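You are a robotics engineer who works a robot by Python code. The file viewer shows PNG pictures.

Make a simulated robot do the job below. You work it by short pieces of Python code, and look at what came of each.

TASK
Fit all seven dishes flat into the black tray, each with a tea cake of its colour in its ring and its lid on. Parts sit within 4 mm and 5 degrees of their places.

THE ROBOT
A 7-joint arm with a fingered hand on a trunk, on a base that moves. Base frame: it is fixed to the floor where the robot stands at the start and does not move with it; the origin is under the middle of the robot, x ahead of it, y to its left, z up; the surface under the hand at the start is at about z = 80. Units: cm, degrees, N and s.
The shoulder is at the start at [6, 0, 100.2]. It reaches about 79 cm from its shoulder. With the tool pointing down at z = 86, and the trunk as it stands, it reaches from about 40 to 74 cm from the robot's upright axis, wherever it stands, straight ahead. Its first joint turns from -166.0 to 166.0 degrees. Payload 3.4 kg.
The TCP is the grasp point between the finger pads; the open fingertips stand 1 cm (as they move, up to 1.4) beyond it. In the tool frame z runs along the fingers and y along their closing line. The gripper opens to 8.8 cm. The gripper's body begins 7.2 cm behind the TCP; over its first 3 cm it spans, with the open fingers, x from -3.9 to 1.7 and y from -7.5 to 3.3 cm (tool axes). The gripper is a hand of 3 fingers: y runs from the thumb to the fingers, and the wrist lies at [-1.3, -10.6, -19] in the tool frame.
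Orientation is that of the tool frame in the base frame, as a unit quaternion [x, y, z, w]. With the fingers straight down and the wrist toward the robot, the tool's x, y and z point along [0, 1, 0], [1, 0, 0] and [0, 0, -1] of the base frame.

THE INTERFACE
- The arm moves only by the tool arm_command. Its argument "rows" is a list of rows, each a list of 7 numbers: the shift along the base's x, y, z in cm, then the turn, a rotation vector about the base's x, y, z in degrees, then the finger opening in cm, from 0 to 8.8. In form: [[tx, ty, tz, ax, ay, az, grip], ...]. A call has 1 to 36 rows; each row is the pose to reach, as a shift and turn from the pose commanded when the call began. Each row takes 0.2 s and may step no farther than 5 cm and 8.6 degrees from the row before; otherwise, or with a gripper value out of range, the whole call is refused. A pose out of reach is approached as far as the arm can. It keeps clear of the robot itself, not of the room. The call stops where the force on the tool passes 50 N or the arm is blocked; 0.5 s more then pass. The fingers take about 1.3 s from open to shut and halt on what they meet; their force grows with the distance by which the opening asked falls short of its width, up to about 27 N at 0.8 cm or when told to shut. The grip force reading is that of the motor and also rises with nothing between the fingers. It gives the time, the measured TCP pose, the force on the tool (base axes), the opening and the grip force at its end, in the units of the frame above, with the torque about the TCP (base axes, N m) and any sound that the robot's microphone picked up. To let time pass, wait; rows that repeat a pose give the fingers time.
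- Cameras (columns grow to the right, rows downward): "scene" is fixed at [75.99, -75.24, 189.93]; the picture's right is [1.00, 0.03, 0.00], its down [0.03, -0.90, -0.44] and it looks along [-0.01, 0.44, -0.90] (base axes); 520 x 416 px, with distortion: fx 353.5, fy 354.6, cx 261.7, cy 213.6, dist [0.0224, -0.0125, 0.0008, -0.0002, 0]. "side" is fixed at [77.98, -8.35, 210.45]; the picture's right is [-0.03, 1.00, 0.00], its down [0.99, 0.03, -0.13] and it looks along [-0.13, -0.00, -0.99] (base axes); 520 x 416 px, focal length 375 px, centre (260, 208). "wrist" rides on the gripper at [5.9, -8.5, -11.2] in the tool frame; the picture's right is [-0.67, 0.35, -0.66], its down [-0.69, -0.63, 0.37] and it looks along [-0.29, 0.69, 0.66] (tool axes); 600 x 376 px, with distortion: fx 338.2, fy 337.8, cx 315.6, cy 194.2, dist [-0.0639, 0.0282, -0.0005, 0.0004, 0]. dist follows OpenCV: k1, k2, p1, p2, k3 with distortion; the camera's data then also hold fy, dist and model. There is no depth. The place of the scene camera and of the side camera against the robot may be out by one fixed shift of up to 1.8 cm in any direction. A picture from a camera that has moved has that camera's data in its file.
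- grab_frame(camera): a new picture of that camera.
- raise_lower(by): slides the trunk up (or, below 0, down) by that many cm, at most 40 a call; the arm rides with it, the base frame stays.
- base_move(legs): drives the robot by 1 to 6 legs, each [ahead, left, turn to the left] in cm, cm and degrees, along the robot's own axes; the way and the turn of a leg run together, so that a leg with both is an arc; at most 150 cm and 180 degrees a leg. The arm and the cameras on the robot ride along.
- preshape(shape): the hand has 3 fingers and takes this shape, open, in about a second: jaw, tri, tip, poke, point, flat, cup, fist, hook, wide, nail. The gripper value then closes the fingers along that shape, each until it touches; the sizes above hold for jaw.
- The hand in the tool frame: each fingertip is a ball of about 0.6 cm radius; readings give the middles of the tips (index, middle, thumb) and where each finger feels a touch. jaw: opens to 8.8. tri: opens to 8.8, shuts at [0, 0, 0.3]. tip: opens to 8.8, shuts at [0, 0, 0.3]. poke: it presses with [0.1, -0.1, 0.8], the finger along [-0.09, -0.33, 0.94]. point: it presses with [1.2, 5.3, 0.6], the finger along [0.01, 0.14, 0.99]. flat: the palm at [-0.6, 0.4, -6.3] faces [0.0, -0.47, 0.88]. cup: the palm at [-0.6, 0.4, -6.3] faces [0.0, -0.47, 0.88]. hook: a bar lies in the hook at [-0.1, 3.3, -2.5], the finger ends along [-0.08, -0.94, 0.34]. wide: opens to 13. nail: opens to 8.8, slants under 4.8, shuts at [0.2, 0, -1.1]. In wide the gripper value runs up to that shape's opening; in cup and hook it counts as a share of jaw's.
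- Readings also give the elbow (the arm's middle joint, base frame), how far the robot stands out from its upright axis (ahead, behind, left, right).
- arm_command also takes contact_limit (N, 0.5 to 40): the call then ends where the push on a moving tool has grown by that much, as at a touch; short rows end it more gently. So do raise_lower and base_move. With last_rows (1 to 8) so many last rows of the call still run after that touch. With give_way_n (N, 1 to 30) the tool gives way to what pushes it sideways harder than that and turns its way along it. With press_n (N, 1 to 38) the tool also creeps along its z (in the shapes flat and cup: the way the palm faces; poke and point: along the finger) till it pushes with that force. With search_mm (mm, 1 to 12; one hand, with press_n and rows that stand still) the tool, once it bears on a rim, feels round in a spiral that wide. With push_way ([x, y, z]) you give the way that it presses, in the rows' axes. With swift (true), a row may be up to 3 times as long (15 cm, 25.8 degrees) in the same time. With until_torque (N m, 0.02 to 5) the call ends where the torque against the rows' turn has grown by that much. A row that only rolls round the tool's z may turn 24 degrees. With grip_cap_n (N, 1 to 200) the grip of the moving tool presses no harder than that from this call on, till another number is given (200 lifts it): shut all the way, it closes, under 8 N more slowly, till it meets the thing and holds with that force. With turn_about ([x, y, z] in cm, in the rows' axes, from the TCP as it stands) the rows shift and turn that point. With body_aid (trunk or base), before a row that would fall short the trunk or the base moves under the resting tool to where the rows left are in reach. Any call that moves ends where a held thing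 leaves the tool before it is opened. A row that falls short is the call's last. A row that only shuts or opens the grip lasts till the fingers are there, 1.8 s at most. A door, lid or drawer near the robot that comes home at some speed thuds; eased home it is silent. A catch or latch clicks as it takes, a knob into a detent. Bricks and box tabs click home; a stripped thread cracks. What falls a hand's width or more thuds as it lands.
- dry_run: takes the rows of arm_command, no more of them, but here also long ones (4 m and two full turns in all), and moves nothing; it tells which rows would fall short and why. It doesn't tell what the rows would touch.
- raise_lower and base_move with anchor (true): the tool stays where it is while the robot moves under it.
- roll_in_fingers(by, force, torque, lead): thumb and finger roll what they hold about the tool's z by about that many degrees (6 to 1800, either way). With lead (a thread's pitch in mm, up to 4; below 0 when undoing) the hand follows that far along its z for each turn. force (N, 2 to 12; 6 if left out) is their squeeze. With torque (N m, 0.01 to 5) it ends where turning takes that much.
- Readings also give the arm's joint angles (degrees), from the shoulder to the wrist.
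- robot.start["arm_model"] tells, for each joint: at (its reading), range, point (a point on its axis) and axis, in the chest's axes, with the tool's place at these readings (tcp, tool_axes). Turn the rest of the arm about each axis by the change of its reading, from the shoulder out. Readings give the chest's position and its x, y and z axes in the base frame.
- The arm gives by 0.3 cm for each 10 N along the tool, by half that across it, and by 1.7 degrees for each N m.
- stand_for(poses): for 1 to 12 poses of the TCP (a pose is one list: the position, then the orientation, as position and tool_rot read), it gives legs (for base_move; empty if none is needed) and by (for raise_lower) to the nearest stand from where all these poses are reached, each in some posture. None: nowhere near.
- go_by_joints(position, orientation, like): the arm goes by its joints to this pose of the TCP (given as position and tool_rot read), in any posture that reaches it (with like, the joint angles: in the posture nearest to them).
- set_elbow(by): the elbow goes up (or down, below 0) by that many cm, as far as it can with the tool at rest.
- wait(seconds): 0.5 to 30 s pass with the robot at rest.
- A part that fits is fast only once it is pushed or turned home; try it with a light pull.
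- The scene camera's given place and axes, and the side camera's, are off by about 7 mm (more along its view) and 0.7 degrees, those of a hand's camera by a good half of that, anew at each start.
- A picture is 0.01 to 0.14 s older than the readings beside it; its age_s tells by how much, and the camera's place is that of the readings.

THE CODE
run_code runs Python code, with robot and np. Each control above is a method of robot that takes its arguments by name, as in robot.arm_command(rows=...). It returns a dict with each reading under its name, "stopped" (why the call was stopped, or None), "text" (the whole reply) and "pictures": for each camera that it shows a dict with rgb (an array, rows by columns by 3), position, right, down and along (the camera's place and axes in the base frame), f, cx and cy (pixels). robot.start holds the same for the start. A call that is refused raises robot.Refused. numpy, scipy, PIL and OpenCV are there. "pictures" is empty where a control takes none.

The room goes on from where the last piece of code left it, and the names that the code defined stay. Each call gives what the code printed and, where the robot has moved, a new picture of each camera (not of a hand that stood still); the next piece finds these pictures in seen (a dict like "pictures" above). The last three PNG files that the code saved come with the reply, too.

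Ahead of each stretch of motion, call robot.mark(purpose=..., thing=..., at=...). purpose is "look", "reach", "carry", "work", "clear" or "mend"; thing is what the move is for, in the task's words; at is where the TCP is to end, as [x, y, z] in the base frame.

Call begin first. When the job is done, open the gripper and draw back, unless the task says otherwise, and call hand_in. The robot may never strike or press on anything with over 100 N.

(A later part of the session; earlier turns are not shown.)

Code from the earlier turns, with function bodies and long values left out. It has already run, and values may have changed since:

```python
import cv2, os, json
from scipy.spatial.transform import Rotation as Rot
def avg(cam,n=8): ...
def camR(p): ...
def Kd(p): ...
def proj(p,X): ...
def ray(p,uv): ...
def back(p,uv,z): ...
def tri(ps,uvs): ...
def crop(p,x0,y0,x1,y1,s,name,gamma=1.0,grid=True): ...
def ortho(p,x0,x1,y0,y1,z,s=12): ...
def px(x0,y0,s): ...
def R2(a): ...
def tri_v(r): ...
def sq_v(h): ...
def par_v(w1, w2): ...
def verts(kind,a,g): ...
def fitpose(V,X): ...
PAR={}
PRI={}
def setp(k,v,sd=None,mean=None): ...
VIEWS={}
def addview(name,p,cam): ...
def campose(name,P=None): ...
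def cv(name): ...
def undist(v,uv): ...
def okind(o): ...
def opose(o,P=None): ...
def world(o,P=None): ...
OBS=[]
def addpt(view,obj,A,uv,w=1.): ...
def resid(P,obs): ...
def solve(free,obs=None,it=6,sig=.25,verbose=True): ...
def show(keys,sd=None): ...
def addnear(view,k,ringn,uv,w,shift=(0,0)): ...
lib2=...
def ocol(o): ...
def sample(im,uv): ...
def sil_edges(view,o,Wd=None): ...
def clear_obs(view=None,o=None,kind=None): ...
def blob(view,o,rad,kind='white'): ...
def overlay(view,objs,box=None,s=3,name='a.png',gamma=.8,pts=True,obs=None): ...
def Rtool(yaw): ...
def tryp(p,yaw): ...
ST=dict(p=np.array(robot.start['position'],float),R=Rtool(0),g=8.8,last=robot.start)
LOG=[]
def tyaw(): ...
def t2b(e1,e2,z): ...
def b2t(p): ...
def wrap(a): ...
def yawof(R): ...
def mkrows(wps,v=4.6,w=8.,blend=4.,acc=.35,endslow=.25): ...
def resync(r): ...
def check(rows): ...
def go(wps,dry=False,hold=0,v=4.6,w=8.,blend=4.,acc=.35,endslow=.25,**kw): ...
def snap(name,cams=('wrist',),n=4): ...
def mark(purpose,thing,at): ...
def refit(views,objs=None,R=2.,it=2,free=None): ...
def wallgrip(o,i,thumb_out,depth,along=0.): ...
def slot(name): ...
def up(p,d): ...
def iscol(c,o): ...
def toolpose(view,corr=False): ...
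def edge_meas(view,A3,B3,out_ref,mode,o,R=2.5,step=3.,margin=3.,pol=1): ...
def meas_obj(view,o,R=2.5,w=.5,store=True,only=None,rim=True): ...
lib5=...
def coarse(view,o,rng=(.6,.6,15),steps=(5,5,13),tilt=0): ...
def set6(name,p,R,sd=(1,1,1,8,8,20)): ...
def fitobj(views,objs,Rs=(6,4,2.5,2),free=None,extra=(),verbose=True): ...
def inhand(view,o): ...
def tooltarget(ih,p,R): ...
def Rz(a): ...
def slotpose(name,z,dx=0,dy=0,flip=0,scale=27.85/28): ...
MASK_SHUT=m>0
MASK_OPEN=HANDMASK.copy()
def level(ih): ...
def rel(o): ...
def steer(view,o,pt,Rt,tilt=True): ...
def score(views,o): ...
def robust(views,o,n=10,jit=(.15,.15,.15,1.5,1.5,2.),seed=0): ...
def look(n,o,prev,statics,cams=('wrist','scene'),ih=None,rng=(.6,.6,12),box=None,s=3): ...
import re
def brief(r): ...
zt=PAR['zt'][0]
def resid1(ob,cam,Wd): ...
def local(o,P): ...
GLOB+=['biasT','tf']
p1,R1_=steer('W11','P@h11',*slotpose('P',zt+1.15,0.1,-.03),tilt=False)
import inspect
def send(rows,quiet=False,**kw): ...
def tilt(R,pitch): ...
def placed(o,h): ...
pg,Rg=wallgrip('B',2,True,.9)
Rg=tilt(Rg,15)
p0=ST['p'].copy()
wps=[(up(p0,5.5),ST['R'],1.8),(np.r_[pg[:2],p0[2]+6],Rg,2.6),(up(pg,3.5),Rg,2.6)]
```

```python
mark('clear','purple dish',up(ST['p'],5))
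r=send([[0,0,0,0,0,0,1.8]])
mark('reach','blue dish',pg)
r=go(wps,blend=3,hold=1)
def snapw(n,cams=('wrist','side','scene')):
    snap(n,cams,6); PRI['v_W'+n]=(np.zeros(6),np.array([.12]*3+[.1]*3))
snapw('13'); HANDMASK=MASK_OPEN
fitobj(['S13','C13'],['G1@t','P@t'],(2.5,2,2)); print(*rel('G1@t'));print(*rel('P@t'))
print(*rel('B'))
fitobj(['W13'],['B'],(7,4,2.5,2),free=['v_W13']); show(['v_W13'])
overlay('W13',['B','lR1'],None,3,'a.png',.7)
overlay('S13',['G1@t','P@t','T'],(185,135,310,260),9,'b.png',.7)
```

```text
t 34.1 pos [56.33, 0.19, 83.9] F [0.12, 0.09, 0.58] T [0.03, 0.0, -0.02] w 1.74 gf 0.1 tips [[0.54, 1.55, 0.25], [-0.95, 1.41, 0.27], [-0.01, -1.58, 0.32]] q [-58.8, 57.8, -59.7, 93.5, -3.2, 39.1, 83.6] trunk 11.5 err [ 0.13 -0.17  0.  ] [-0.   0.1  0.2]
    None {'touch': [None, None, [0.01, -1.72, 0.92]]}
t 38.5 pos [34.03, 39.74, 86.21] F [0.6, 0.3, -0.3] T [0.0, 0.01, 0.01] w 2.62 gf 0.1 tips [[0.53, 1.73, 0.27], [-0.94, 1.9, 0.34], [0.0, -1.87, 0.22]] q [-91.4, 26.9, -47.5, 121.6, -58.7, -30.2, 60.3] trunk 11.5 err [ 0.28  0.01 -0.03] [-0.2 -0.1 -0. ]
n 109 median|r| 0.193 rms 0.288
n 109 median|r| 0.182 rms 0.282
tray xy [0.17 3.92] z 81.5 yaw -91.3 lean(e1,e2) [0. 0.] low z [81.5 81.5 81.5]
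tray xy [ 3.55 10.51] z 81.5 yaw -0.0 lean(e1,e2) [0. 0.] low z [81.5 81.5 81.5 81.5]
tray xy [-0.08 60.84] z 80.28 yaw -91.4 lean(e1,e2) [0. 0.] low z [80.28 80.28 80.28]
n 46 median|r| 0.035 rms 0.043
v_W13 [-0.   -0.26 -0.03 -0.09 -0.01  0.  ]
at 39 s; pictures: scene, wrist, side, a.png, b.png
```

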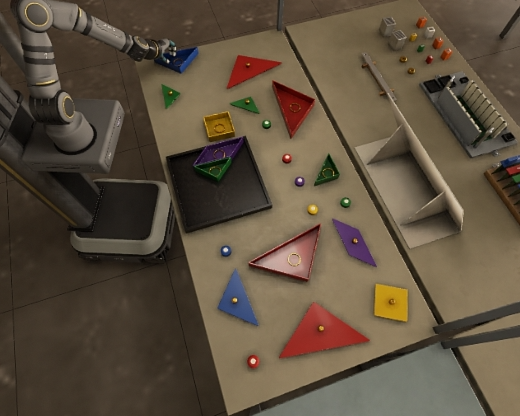

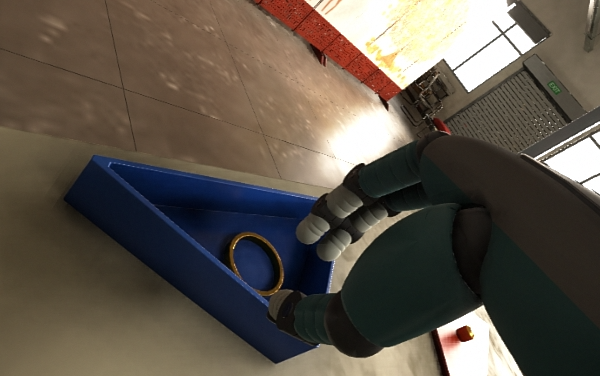

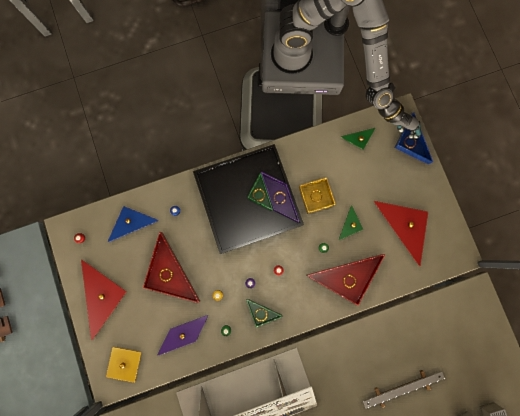

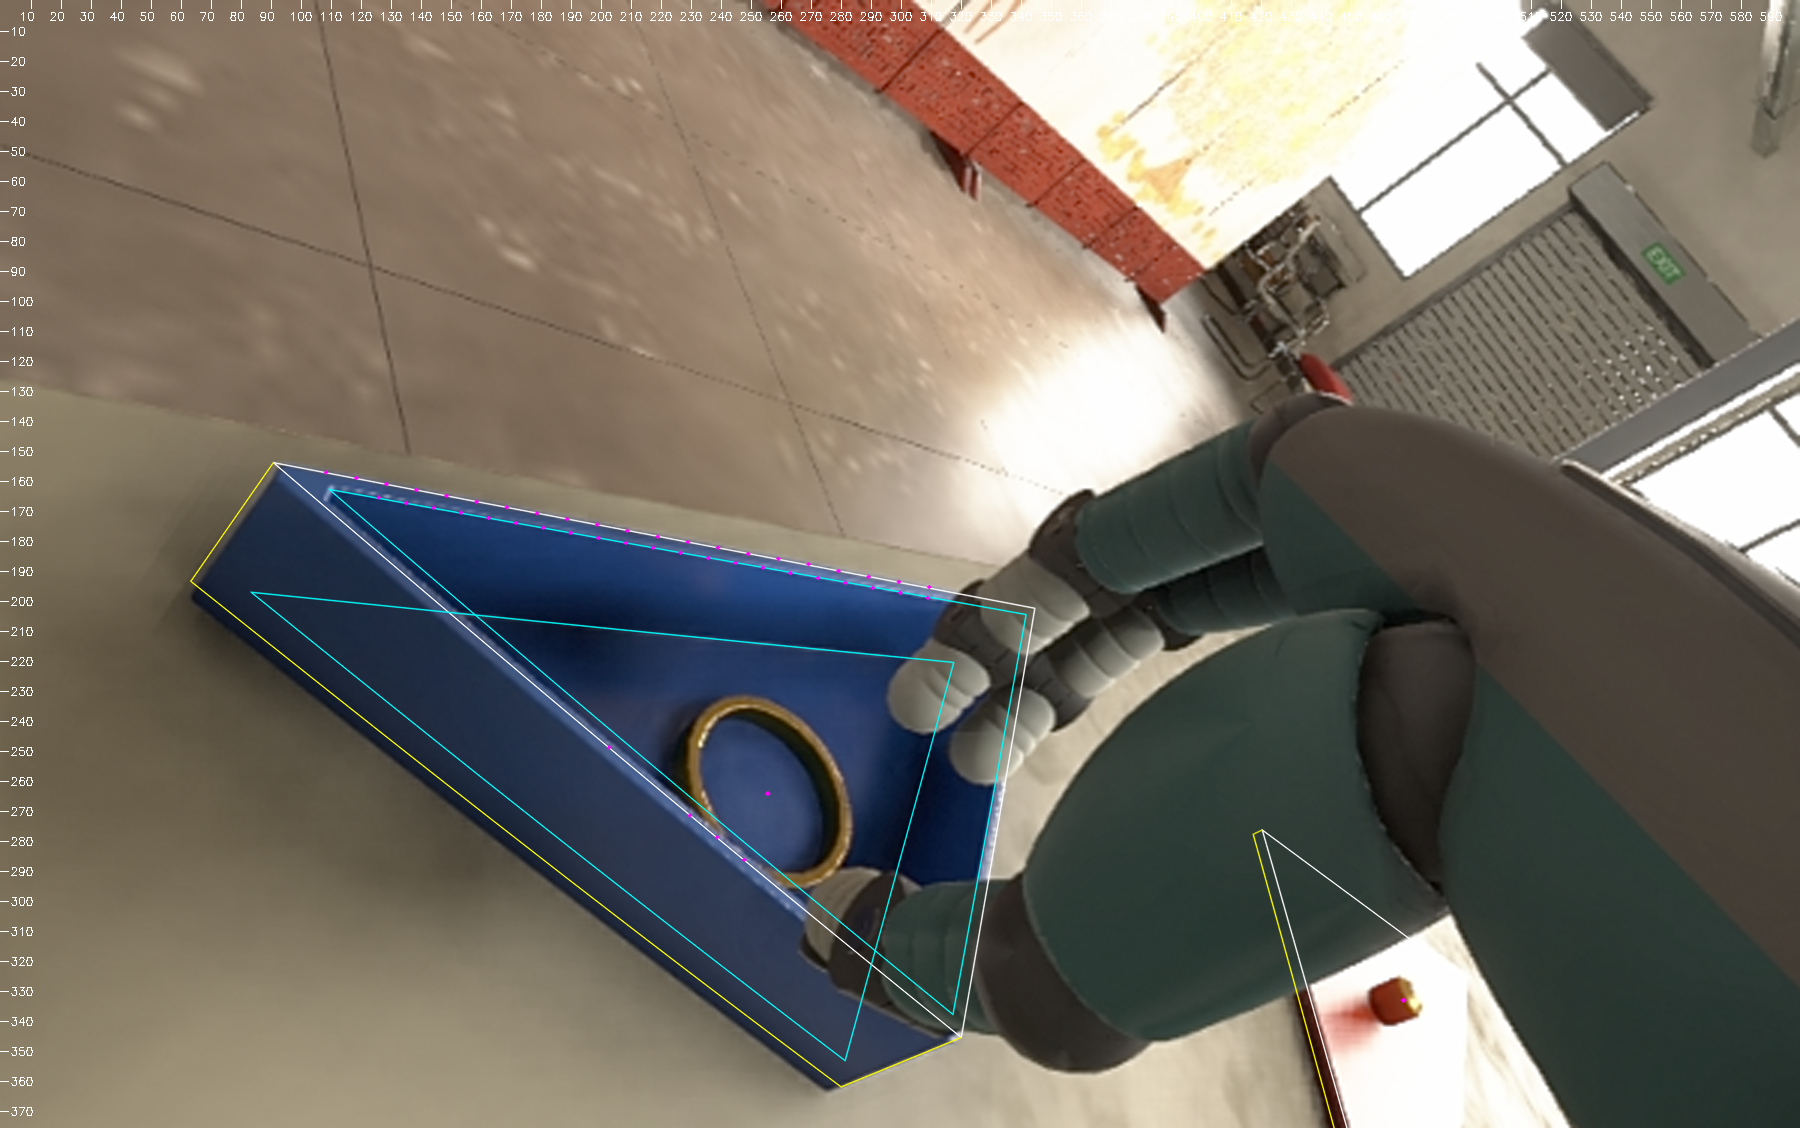

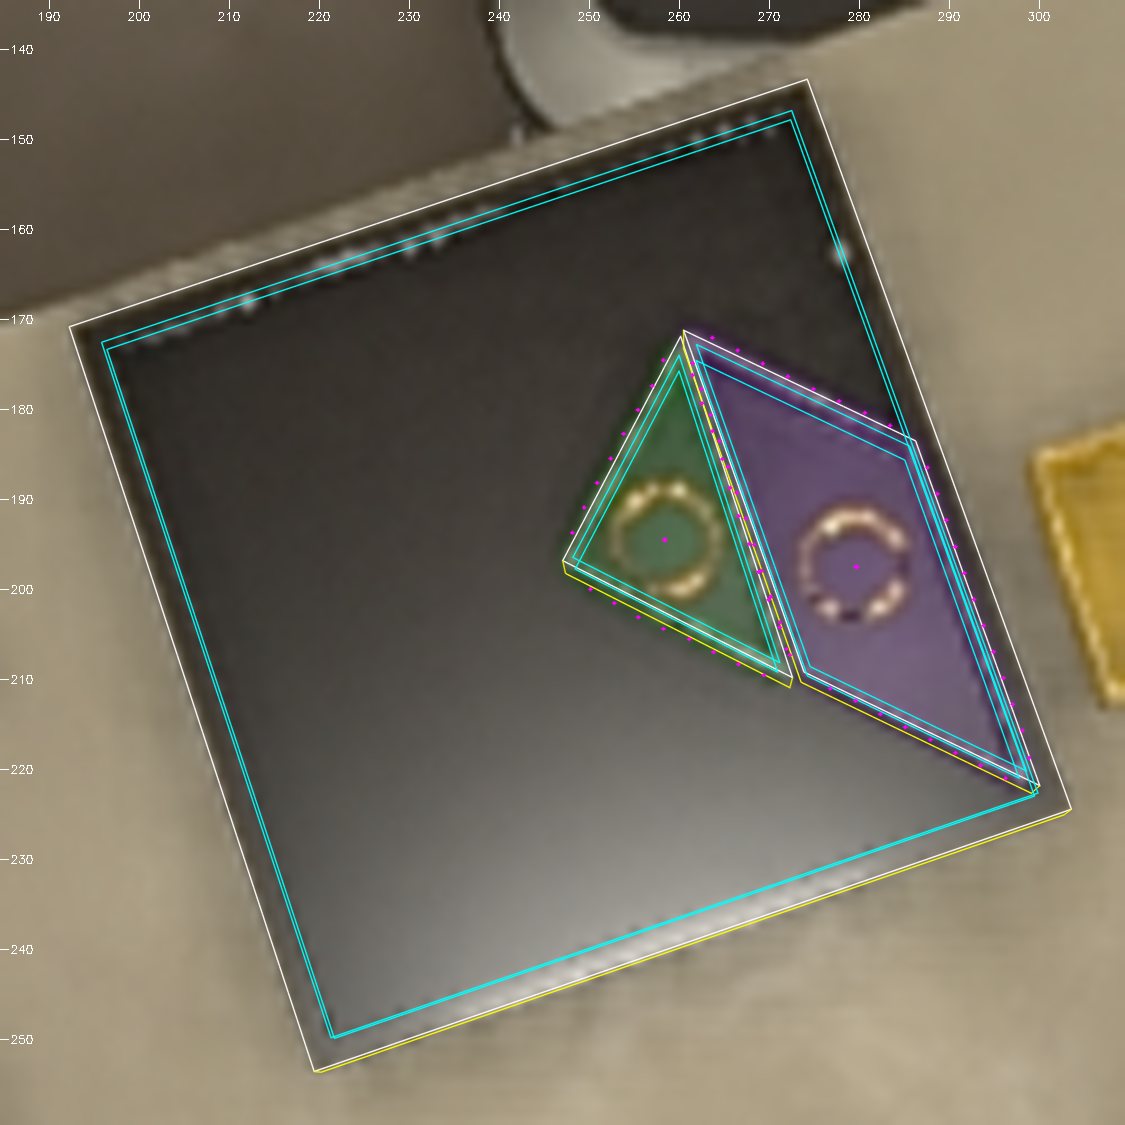

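```python
def iscol(c,o):
    hsv=cv2.cvtColor((np.clip(c,0,255)/255).astype(np.float32).reshape(-1,1,3),cv2.COLOR_RGB2HSV).reshape(c.shape)
    b=o.split('@')[0]; b=(b[1:] if b[0] in 'lc' else b)[0]
    h0,dh,s0=dict(R=(2,16,.3),B=(220,25,.18),G=(112,36,.15),Y=(44,12,.55),P=(290,40,.18))[b]
    return (np.abs((hsv[...,0]-h0+180)%360-180)<dh)&(hsv[...,1]>s0)
PAR['v_W13'][:]=0
fitobj(['W13'],['B'],(8,8,5,2.5,2),free=['v_W13']); show(['v_W13'])
overlay('W13',['B'],(40,130,380,376),4,'b.png',.7)
err=toolpose('W13',True)[0]-ST['p']; print(err)
pg,Rg=wallgrip('B',2,True,.85); Rg=tilt(Rg,15); pg=pg-Rg[:,2]*.3+[0,0,-.3]   # keep the tips' middle on the wall
pg=pg-np.r_[err[:2],0]*.7
r=go([(pg,Rg,2.6)],v=3)
r=send([[0,0,0,0,0,0,0]])
HANDMASK=MASK_SHUT; snapw('14',('wrist',))
set6('B@h14',*opose('B')); coarse('W14','B@h14'); robust(['W14'],'B@h14',5); print(*rel('B@h14'),*rel('B'))
overlay('W14',['B@h14'],None,3,'a.png',.7)
```

```text
n 84 median|r| 0.034 rms 0.052
v_W13 [ 0.09 -0.23  0.25 -0.11 -0.07  0.01] 
[0.38998284 0.06578386 0.045993  ]
t 39.8 pos [33.6, 39.62, 82.8] F [0.2, 0.0, 0.3] T [0.01, 0.03, -0.01] w 2.62 gf 0.1 tips [[0.53, 1.73, 0.27], [-0.94, 1.9, 0.34], [0.0, -1.87, 0.22]] q [-92.0, 33.8, -47.4, 122.7, -49.0, -35.3, 54.5] trunk 11.5 err [0.15 0.01 0.02] [-0.2 -0.1 -0. ]
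t 41.7 pos [33.61, 39.63, 82.78] F [0.0, -0.11, 0.13] T [0.01, -0.02, 0.01] w 0.02 gf 26.6 tips [[0.5, 0.45, 0.24], [-0.64, 0.49, 0.3], [0.11, -0.48, 0.25]] q [-92.0, 33.8, -47.4, 122.7, -48.9, -35.2, 54.5] trunk 11.5 err [0.16 0.02 0.  ] [-0.3 -0.1 -0. ]
    None {'touch': [[0.49, 0.22, 0.25], [-0.62, 0.11, 0.17], [-0.02, -0.22, 0.15]]}
B@h14 scores [75, 75, 75, 75, 75]
tray xy [-0.45 60.34] z 80.34 yaw -92.2 lean(e1,e2) [0.4 0.4] low z [80.37 80.25 80.37] tray xy [-0.08 60.84] z 80.28 yaw -91.4 lean(e1,e2) [0. 0.] low z [80.28 80.28 80.28]
at 42 s; pictures: scene, wrist, side, b.png, a.png
```

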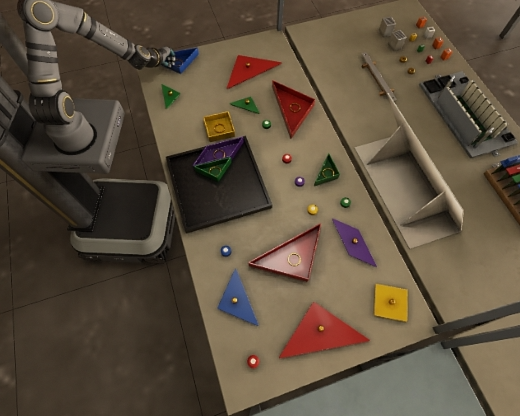

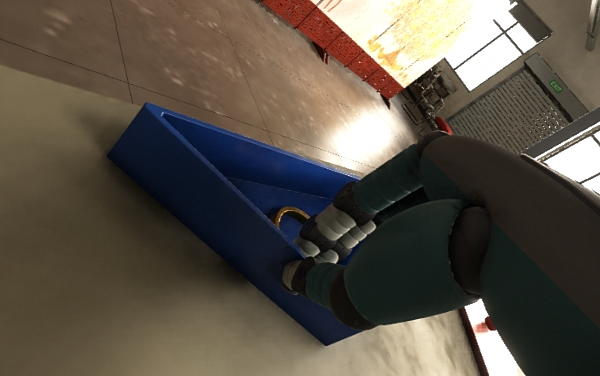

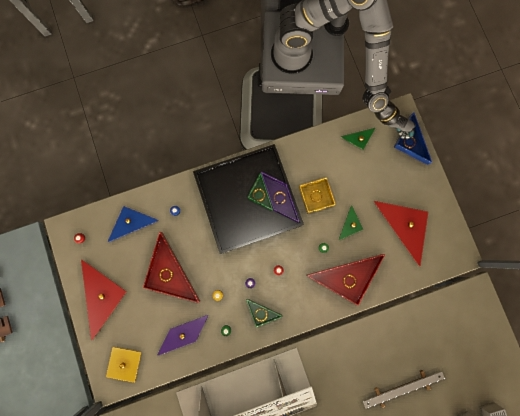

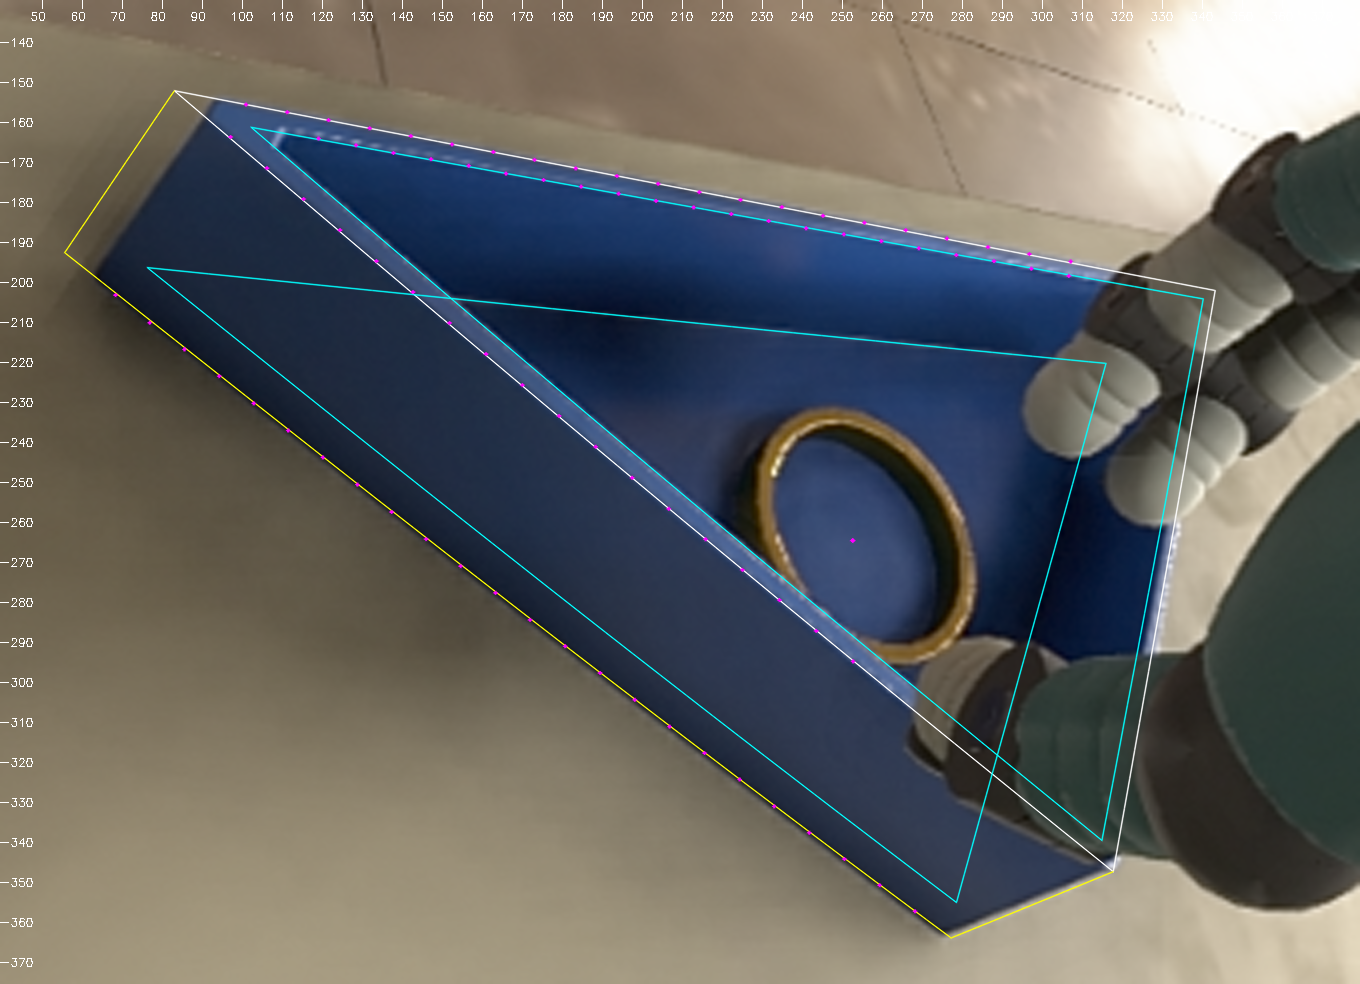

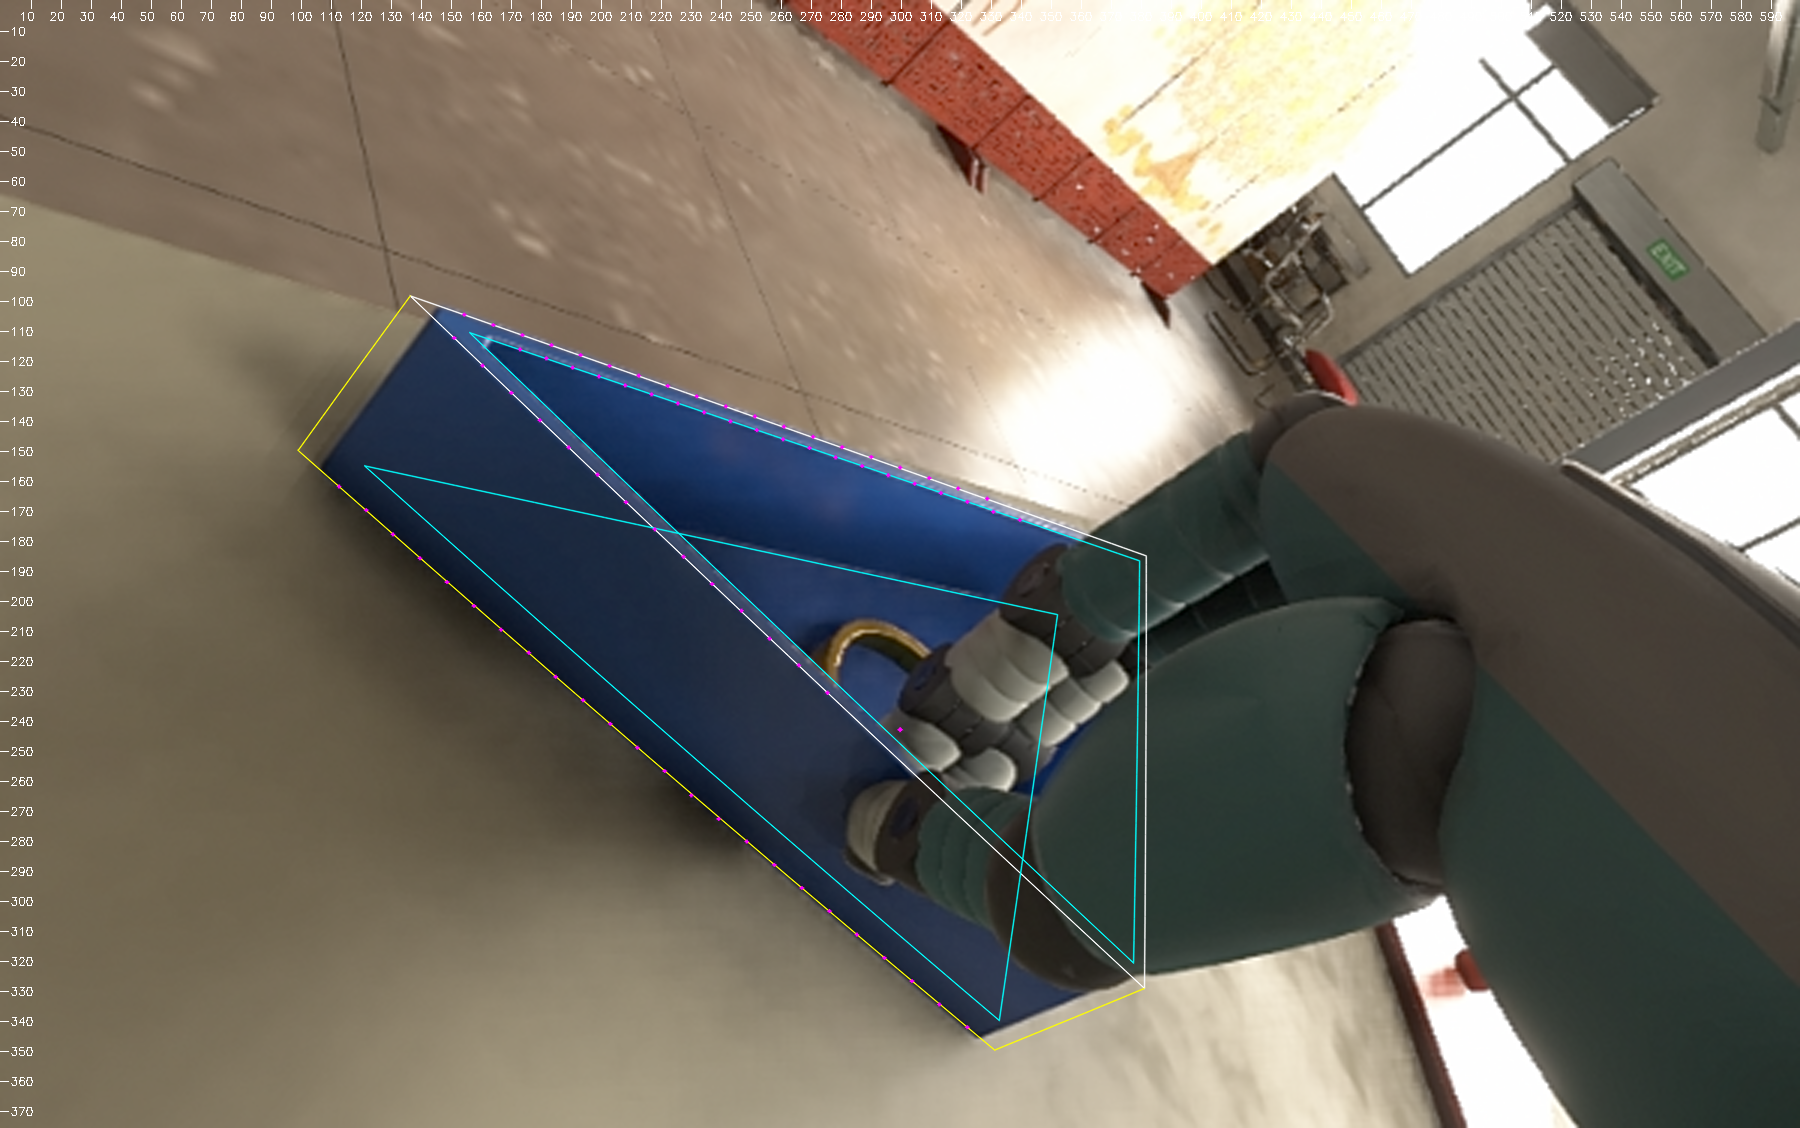

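```python
lib9=r'''
def chamf(V,P):
    out=[];n=len(V)
    for i in range(n):
        a=V[i-1]-V[i];b=V[(i+1)%n]-V[i];a/=np.linalg.norm(a);b/=np.linalg.norm(b);c=a@b
        L=P['ch'][0] if c>.5 else P['ch'][1] if c>-.3 else P['ch'][1]*.6
        out+=[V[i]+a*L,V[i]+b*L]
    return np.array(out)
_local0=local
def local(o,P):
    d=_local0(o,P)
    if okind(o)[0]=='dish':
        C_=chamf(d['top'][:,:2],P); d['ct']=np.c_[C_,np.full(len(C_),P['H'][0])]; d['cb']=np.c_[C_,np.zeros(len(C_))]
    return d
_meas0=meas_obj
def meas_obj(view,o,R=2.5,w=.5,store=True,only=None,rim=True):
    out=_meas0(view,o,R,w,False,only,rim)
    if VIEWS[view]['cam']=='wrist' and okind(o)[0]=='dish':
        Wd=world(o); p=cv(view); pos=p['position']; ct,cb=Wd['ct'],Wd['cb']; n=len(ct); upv=ct[0]-cb[0]
        fr=[np.cross(ct[(i+1)%n]-ct[i],upv)@(pos-ct[i])>0 for i in range(n)]
        for i in range(n):
            if fr[i]!=fr[i-1] and np.linalg.norm(ct[i]-pos)<30:
                m=(ct[i]+cb[i])/2; ref=m+((ct.mean(0)+cb.mean(0))/2-m)*.3
                if (camR(p)@(ref-pos))[2]<3: continue
                uv=edge_meas(view,ct[i],cb[i],proj(p,ref)[0],'col',o,R)
                if len(uv)>=2: out.append(dict(view=view,obj=o,kind='edge',A=('ct',i),B=('cb',i),uv=uv,n=undist(VIEWS[view],uv),w=w*.5,mode='col'))
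    if store: clear_obs(view,o,'edge'); OBS.extend(out)
    return out
'''
exec(lib9); setp('ch',[.42,.08],.1); GLOB+=['ch']
src=inspect.getsource if False else None
exec(lib2[lib2.index('def overlay'):].replace("elif k!='bot':","elif k in('top','itop') or (k=='ibot' and o=='T'):"))
ob=[]
for v,o in [('W2','G1'),('W3','G1@h3'),('W6','G1@h6'),('W7','G1@h7'),('W8','P'),('W11','P@h11'),('W13','B')]:
    ob+=[b for b in meas_obj(v,o,4) if b['A'][0]=='ct']
sd=solve(['ch'],ob); show(['ch'],sd)
robust(['W14'],'B@h14',5); print(*rel('B@h14'))
ih14=inhand('W14','B@h14')
pt,Rt=tooltarget(ih14,*slotpose('M',zt+2.44+1.0,-.8,.8)); Rt=Rz(4)@Rt
print(b2t(pt),pt,wrap(yawof(Rt)-tyaw()))
mark('carry','blue dish',up(pt,-2.2))
p0=ST['p'].copy()
r=go([(up(p0,6.5),ST['R'],0),(np.r_[pt[:2],p0[2]+6.5],Rt,0),(pt,Rt,0)],v=3.5,w=7,blend=2.5,hold=2)
look('15','B','14',['T','P@t'],cams=('wrist','scene','side'),rng=(.6,.6,9))
overlay('S15',['B@h15','P@t','G1@t','T'],(230,120,320,220),10,'b.png',.7)
```

```text
n 55 median|r| 0.16 rms 0.21
ch [0.43 0.08] +-[0.01 0.1 ]
B@h14 scores [84, 84, 84, 84, 84]
tray xy [-0.44 60.47] z 80.22 yaw -91.8 lean(e1,e2) [0.8 0.3] low z [80.25 80.06 80.33]
[-10.10299041  14.41301093] [43.36330657 -3.87981228 86.1882012 ] -85.50252619150473
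t 48.1 pos [43.34, -4.19, 86.48] F [0.29, -0.24, -0.7] T [0.01, 0.04, -0.02] w 0.02 gf 27.4 tips [[0.5, 0.45, 0.24], [-0.98, 0.39, 0.35], [-0.01, -0.57, 0.22]] q [-52.4, 17.5, -37.3, 129.1, 117.5, -48.0, -50.1] trunk 11.5 err [-0.02 -0.31  0.29] [-0. -0.  0.]
    None {'touch': [[0.46, 0.15, 0.22], [-1.0, 0.09, 0.11], [-0.03, -0.23, 0.24]]}
n 127 median|r| 0.127 rms 0.199
v_W15 [ 0.11  0.06  0.16 -0.03 -0.07  0.18] 
B@h15 scores [90, 90, 89, 89, 89]
tray xy [-10.68  10.41] z 83.5 yaw 137.7 lean(e1,e2) [-0.3 -4.5] low z [83.78 82.7  83.9 ]
in hand [-0.62  2.62  3.66] yaw -136.9 lean(y,x) [19.6 -0.9]  tcp seen-cmd [-0.03 -0.51  0.13]
at 48 s; pictures: scene, wrist, side, a.png, b.png
```

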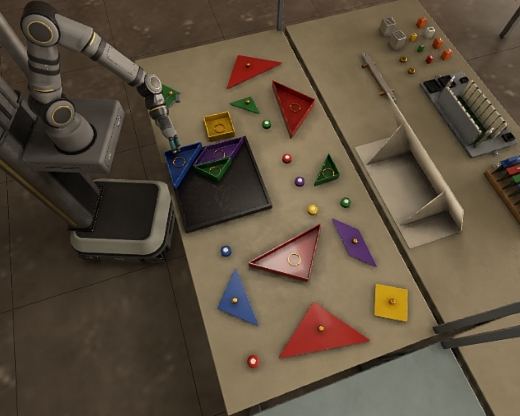

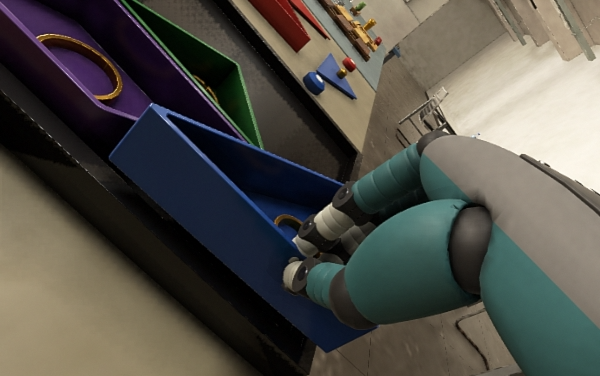

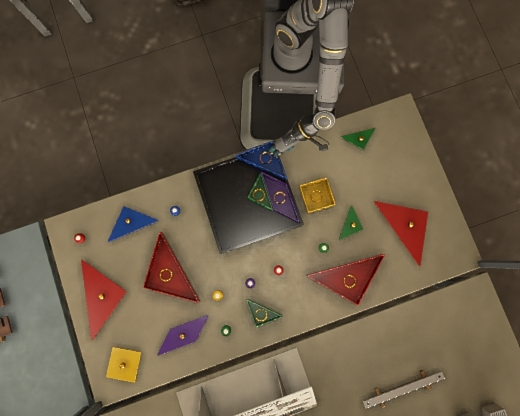

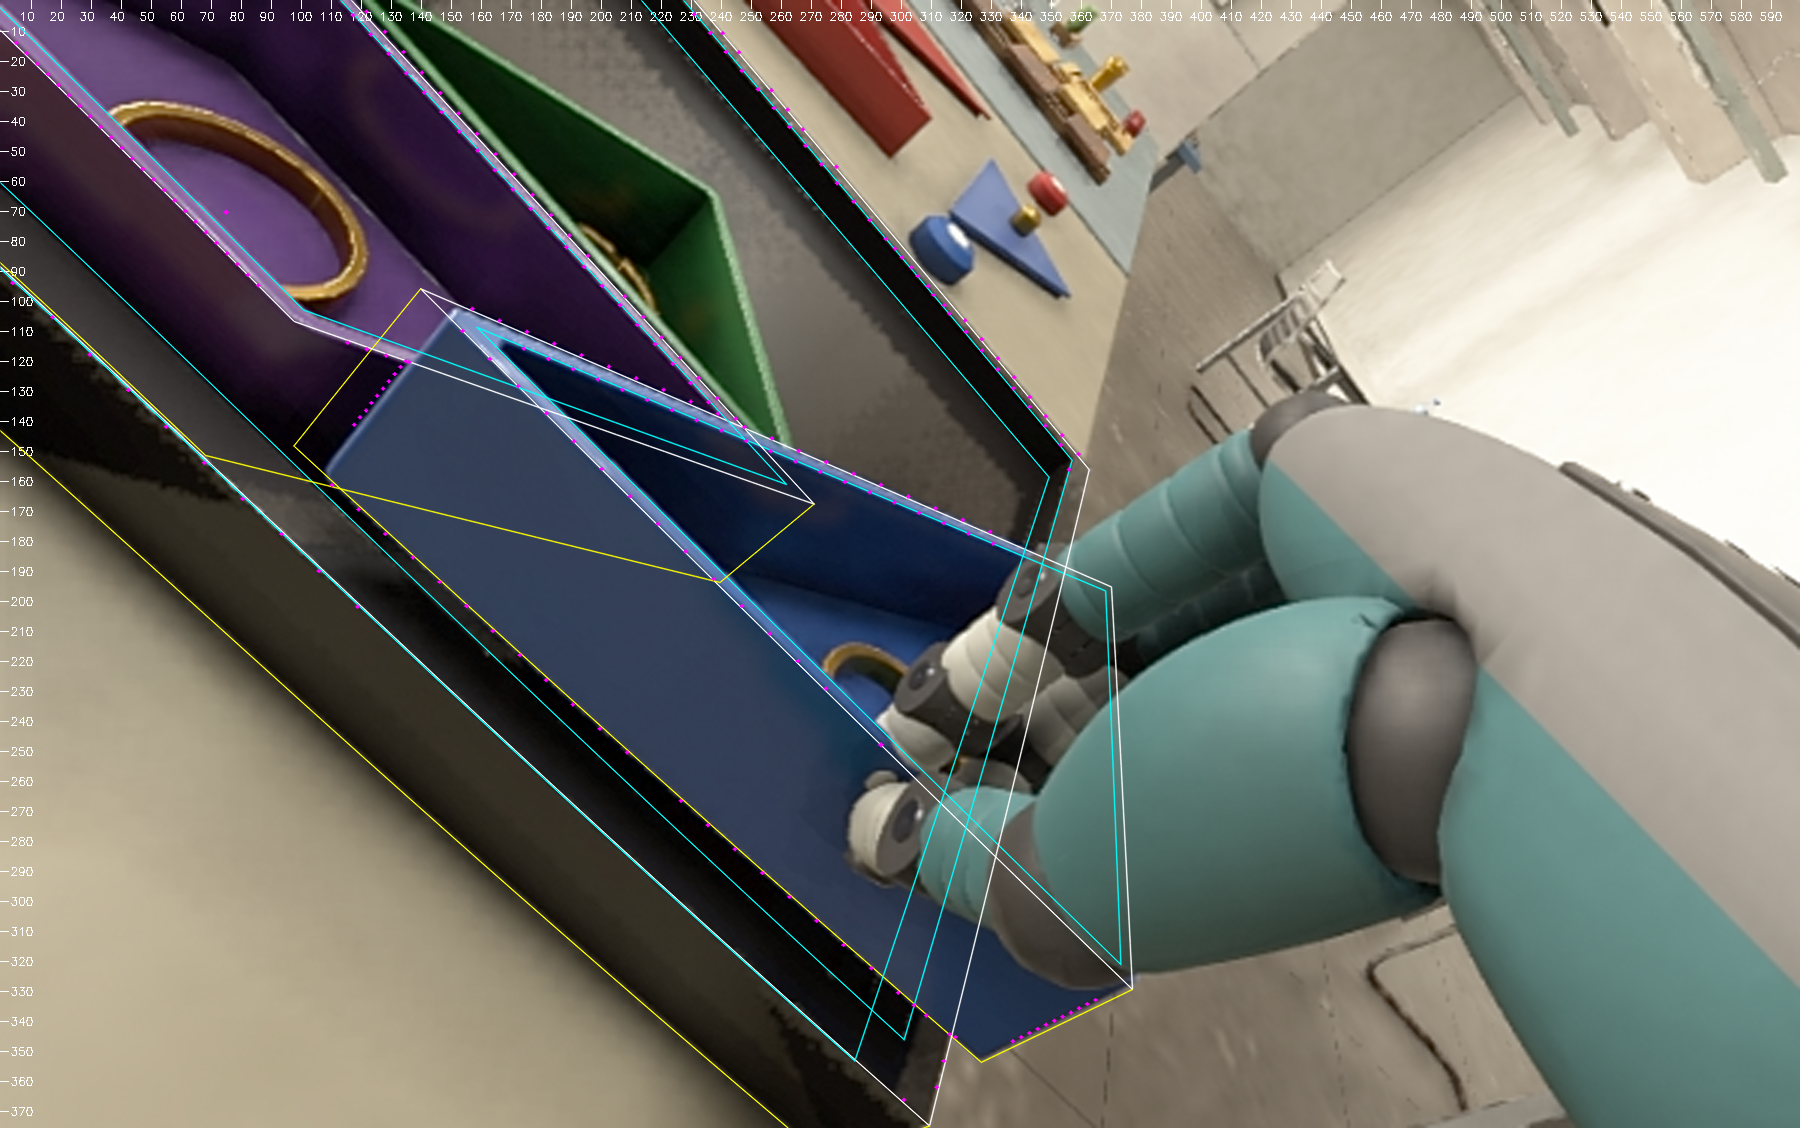

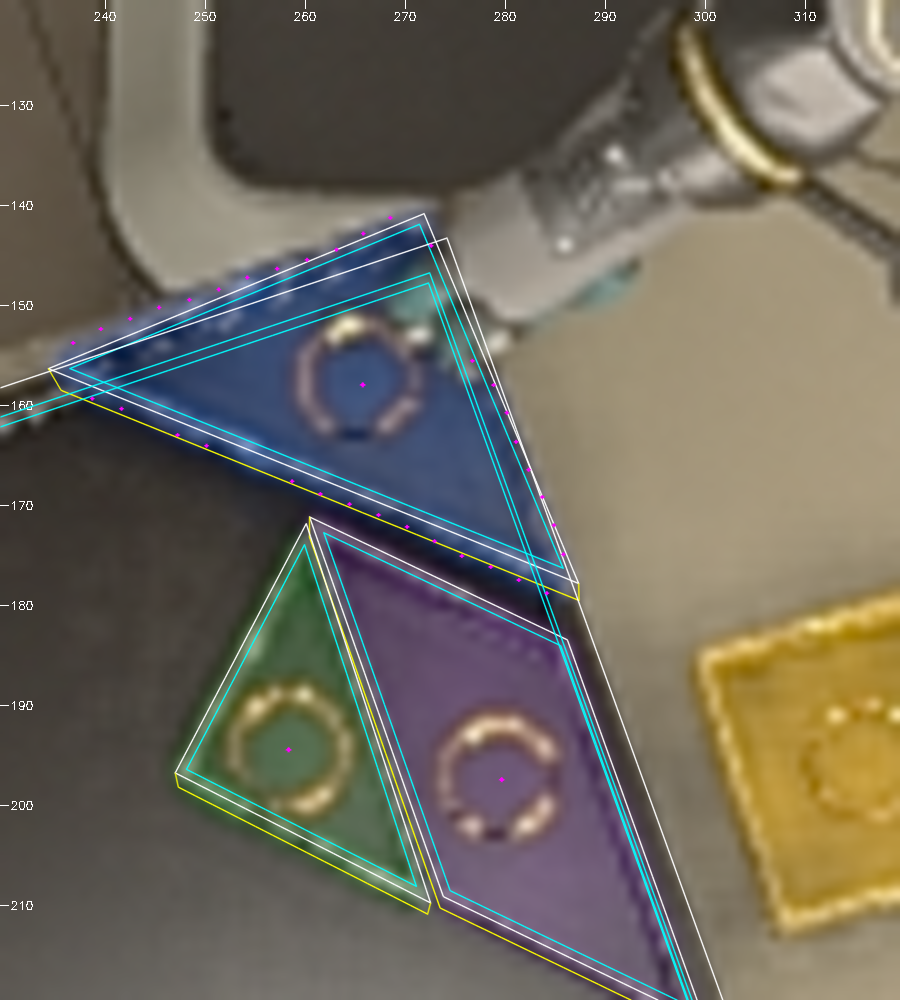

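```python
em=lib5[lib5.index('def edge_meas'):lib5.index('def meas_obj')]
em=em.replace("        elif mode=='rim':","""            if wr and R<2.6:
                k0=len(d)//2; dc=pr[k0-11:k0-7].mean(0)-pr[k0+8:k0+12].mean(0); nd=np.linalg.norm(dc)
                if nd>25: f=pr@dc/nd; thr=4
        elif mode=='rim':""")
exec(em)
fitobj(['W15'],['T','P@t','G1@t'],(3,2,2),free=['v_W15']); show(['v_W15'])
robust(['W15','S15','C15'],'B@h15',5); print(*rel('B@h15'))
overlay('W15',['B@h15','P@t','G1@t','T'],(0,0,420,376),4,'a.png',.7)
print(slot('M'))
```

```text
n 210 median|r| 0.168 rms 0.235
n 211 median|r| 0.162 rms 0.249
v_W15 [ 0.23  0.13  0.02  0.   -0.06  0.11] 
B@h15 scores [114, 114, 114, 114, 112]
tray xy [-10.83  10.5 ] z 83.59 yaw 137.3 lean(e1,e2) [-0.  -4.5] low z [83.89 82.81 83.94]
(np.float64(-9.899494936611664), np.float64(9.899494936611664), 135)
at 48 s; pictures: a.png
```

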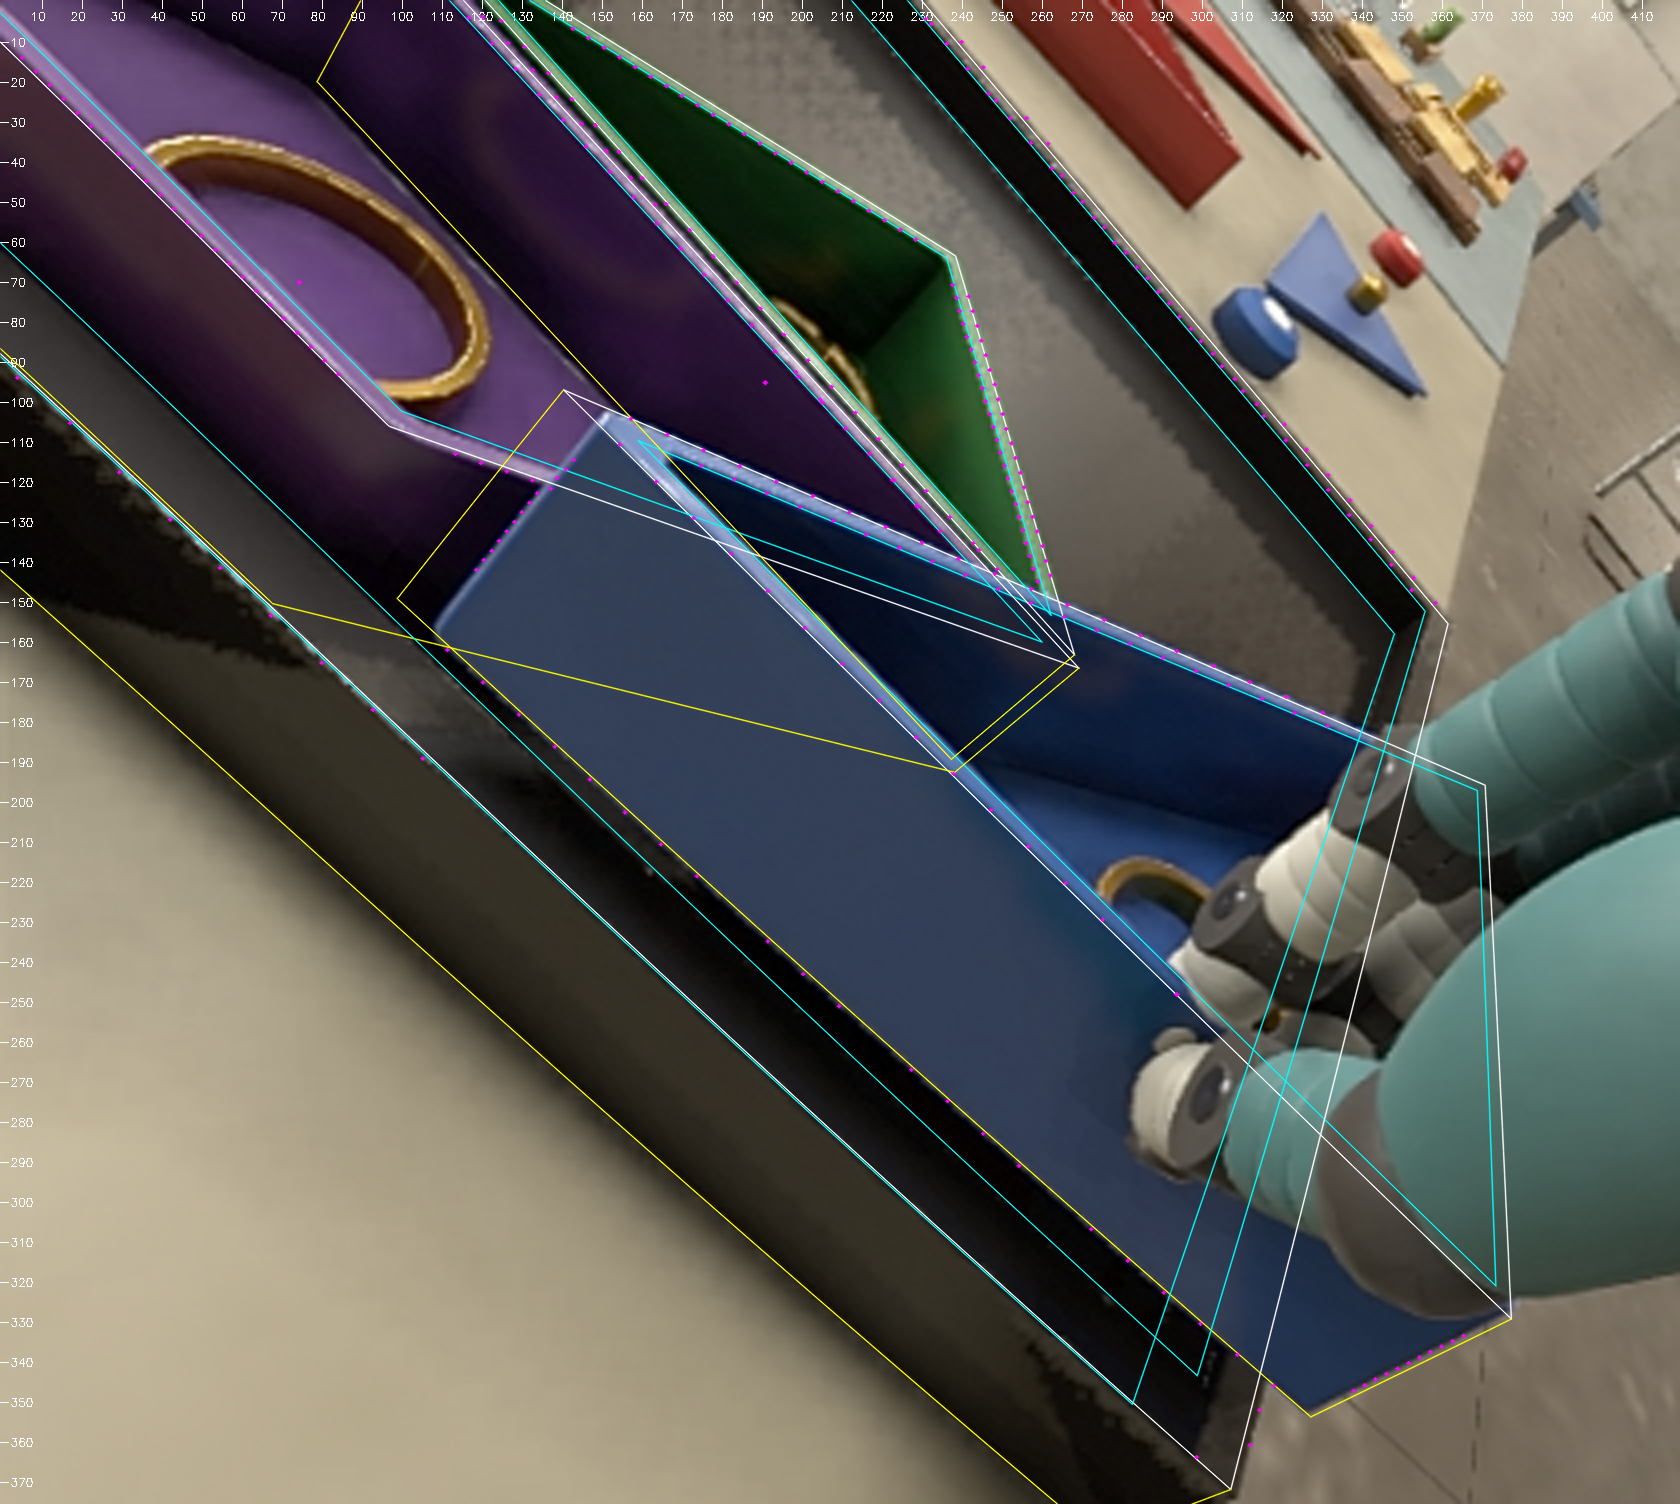

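```python
def joint(views,objs,free,Rs=(2.5,2),old=()):
    for R in Rs:
        for v in views:
            for o in objs: meas_obj(v,o,R if VIEWS[v]['cam']=='wrist' else 2.)
        ob=[b for b in OBS if (b['view'] in views or b['view'] in old) and b['obj'] in objs]
        for b in ob:
            if VIEWS[b['view']]['cam']!='wrist' and '@' in b['obj']: b['w']=.3
        sd=solve(free,ob,verbose=R==Rs[-1])
    for o in objs:
        if o in free: print(o,*rel(o))
    return sd
sd=joint(['W15','S15','C15'],['T','P@t','G1@t','B@h15'],['v_W15','P@t','G1@t','B@h15'],old=['S13','C13']); show(['v_W15'],sd)
p1,R1_=steer('W15','B@h15',*slotpose('M',zt+2.44+.55,-.2,.2)); R1_=tilt(R1_,1)
print(p1-ST['p'])
r=go([(p1,R1_,0)],v=1.5,w=4,hold=2)
look('16','B','15',['T','P@t'],cams=('wrist','scene','side'),rng=(.3,.3,4))
sd=joint(['W16','S16','C16'],['T','P@t','G1@t','B@h16'],['v_W16','v_W15','P@t','G1@t','B@h16'],old=['S13','C13','W15']); show(['v_W16'],sd)
overlay('W16',['B@h16','P@t','G1@t','T'],(0,0,420,376),4,'a.png',.7)
```

```text
n 722 median|r| 0.093 rms 0.22
P@t tray xy [ 3.44 10.41] z 81.5 yaw -0.1 lean(e1,e2) [0. 0.] low z [81.5 81.5 81.5 81.5]
G1@t tray xy [0.19 3.97] z 81.5 yaw -91.5 lean(e1,e2) [0. 0.] low z [81.5 81.5 81.5]
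B@h15 tray xy [-10.78  10.42] z 83.51 yaw 137.9 lean(e1,e2) [-0.6 -4.6] low z [83.77 82.67 83.98]
v_W15 [ 0.21  0.1   0.14  0.04 -0.   -0.03] +-[0.03 0.03 0.03 0.07 0.07 0.06]
[ 0.9587511   0.17761214 -0.53994438]
t 49.4 pos [44.36, -3.71, 85.89] F [-0.16, -0.02, -0.78] T [0.03, 0.0, 0.02] w 0.02 gf 27.1 tips [[0.5, 0.45, 0.24], [-0.98, 0.39, 0.35], [-0.01, -0.57, 0.22]] q [-53.2, 25.4, -35.6, 124.4, 119.3, -52.5, -46.5] trunk 11.5 err [ 0.04 -0.01  0.24] [-0.1 -0.2  0.2]
    None {'touch': [[0.37, 0.21, 0.15], [-1.03, 0.13, 0.13], [-0.03, -0.31, 0.28]]}
n 115 median|r| 0.075 rms 0.219
v_W16 [ 0.2  -0.08  0.07  0.04 -0.01 -0.04] 
B@h16 scores [105, 105, 105, 105, 105]
tray xy [-9.86 10.25] z 83.31 yaw 134.7 lean(e1,e2) [0.  0.3] low z [83.3  83.36 83.3 ]
in hand [-0.65  2.58  3.75] yaw -137.1 lean(y,x) [20.5 -1.3]  tcp seen-cmd [-0.04 -0.23  0.21]
n 896 median|r| 0.081 rms 0.19
P@t tray xy [ 3.42 10.42] z 81.5 yaw -0.3 lean(e1,e2) [0. 0.] low z [81.5 81.5 81.5 81.5]
G1@t tray xy [0.21 3.98] z 81.5 yaw -91.5 lean(e1,e2) [0. 0.] low z [81.5 81.5 81.5]
B@h16 tray xy [-9.9  10.27] z 83.29 yaw 135.3 lean(e1,e2) [-0.5  0.1] low z [83.25 83.28 83.36]
v_W16 [ 0.23 -0.02  0.08  0.04 -0.02 -0.1 ] +-[0.03 0.04 0.03 0.07 0.07 0.06]
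at 49 s; pictures: scene, wrist, side, a.png
```

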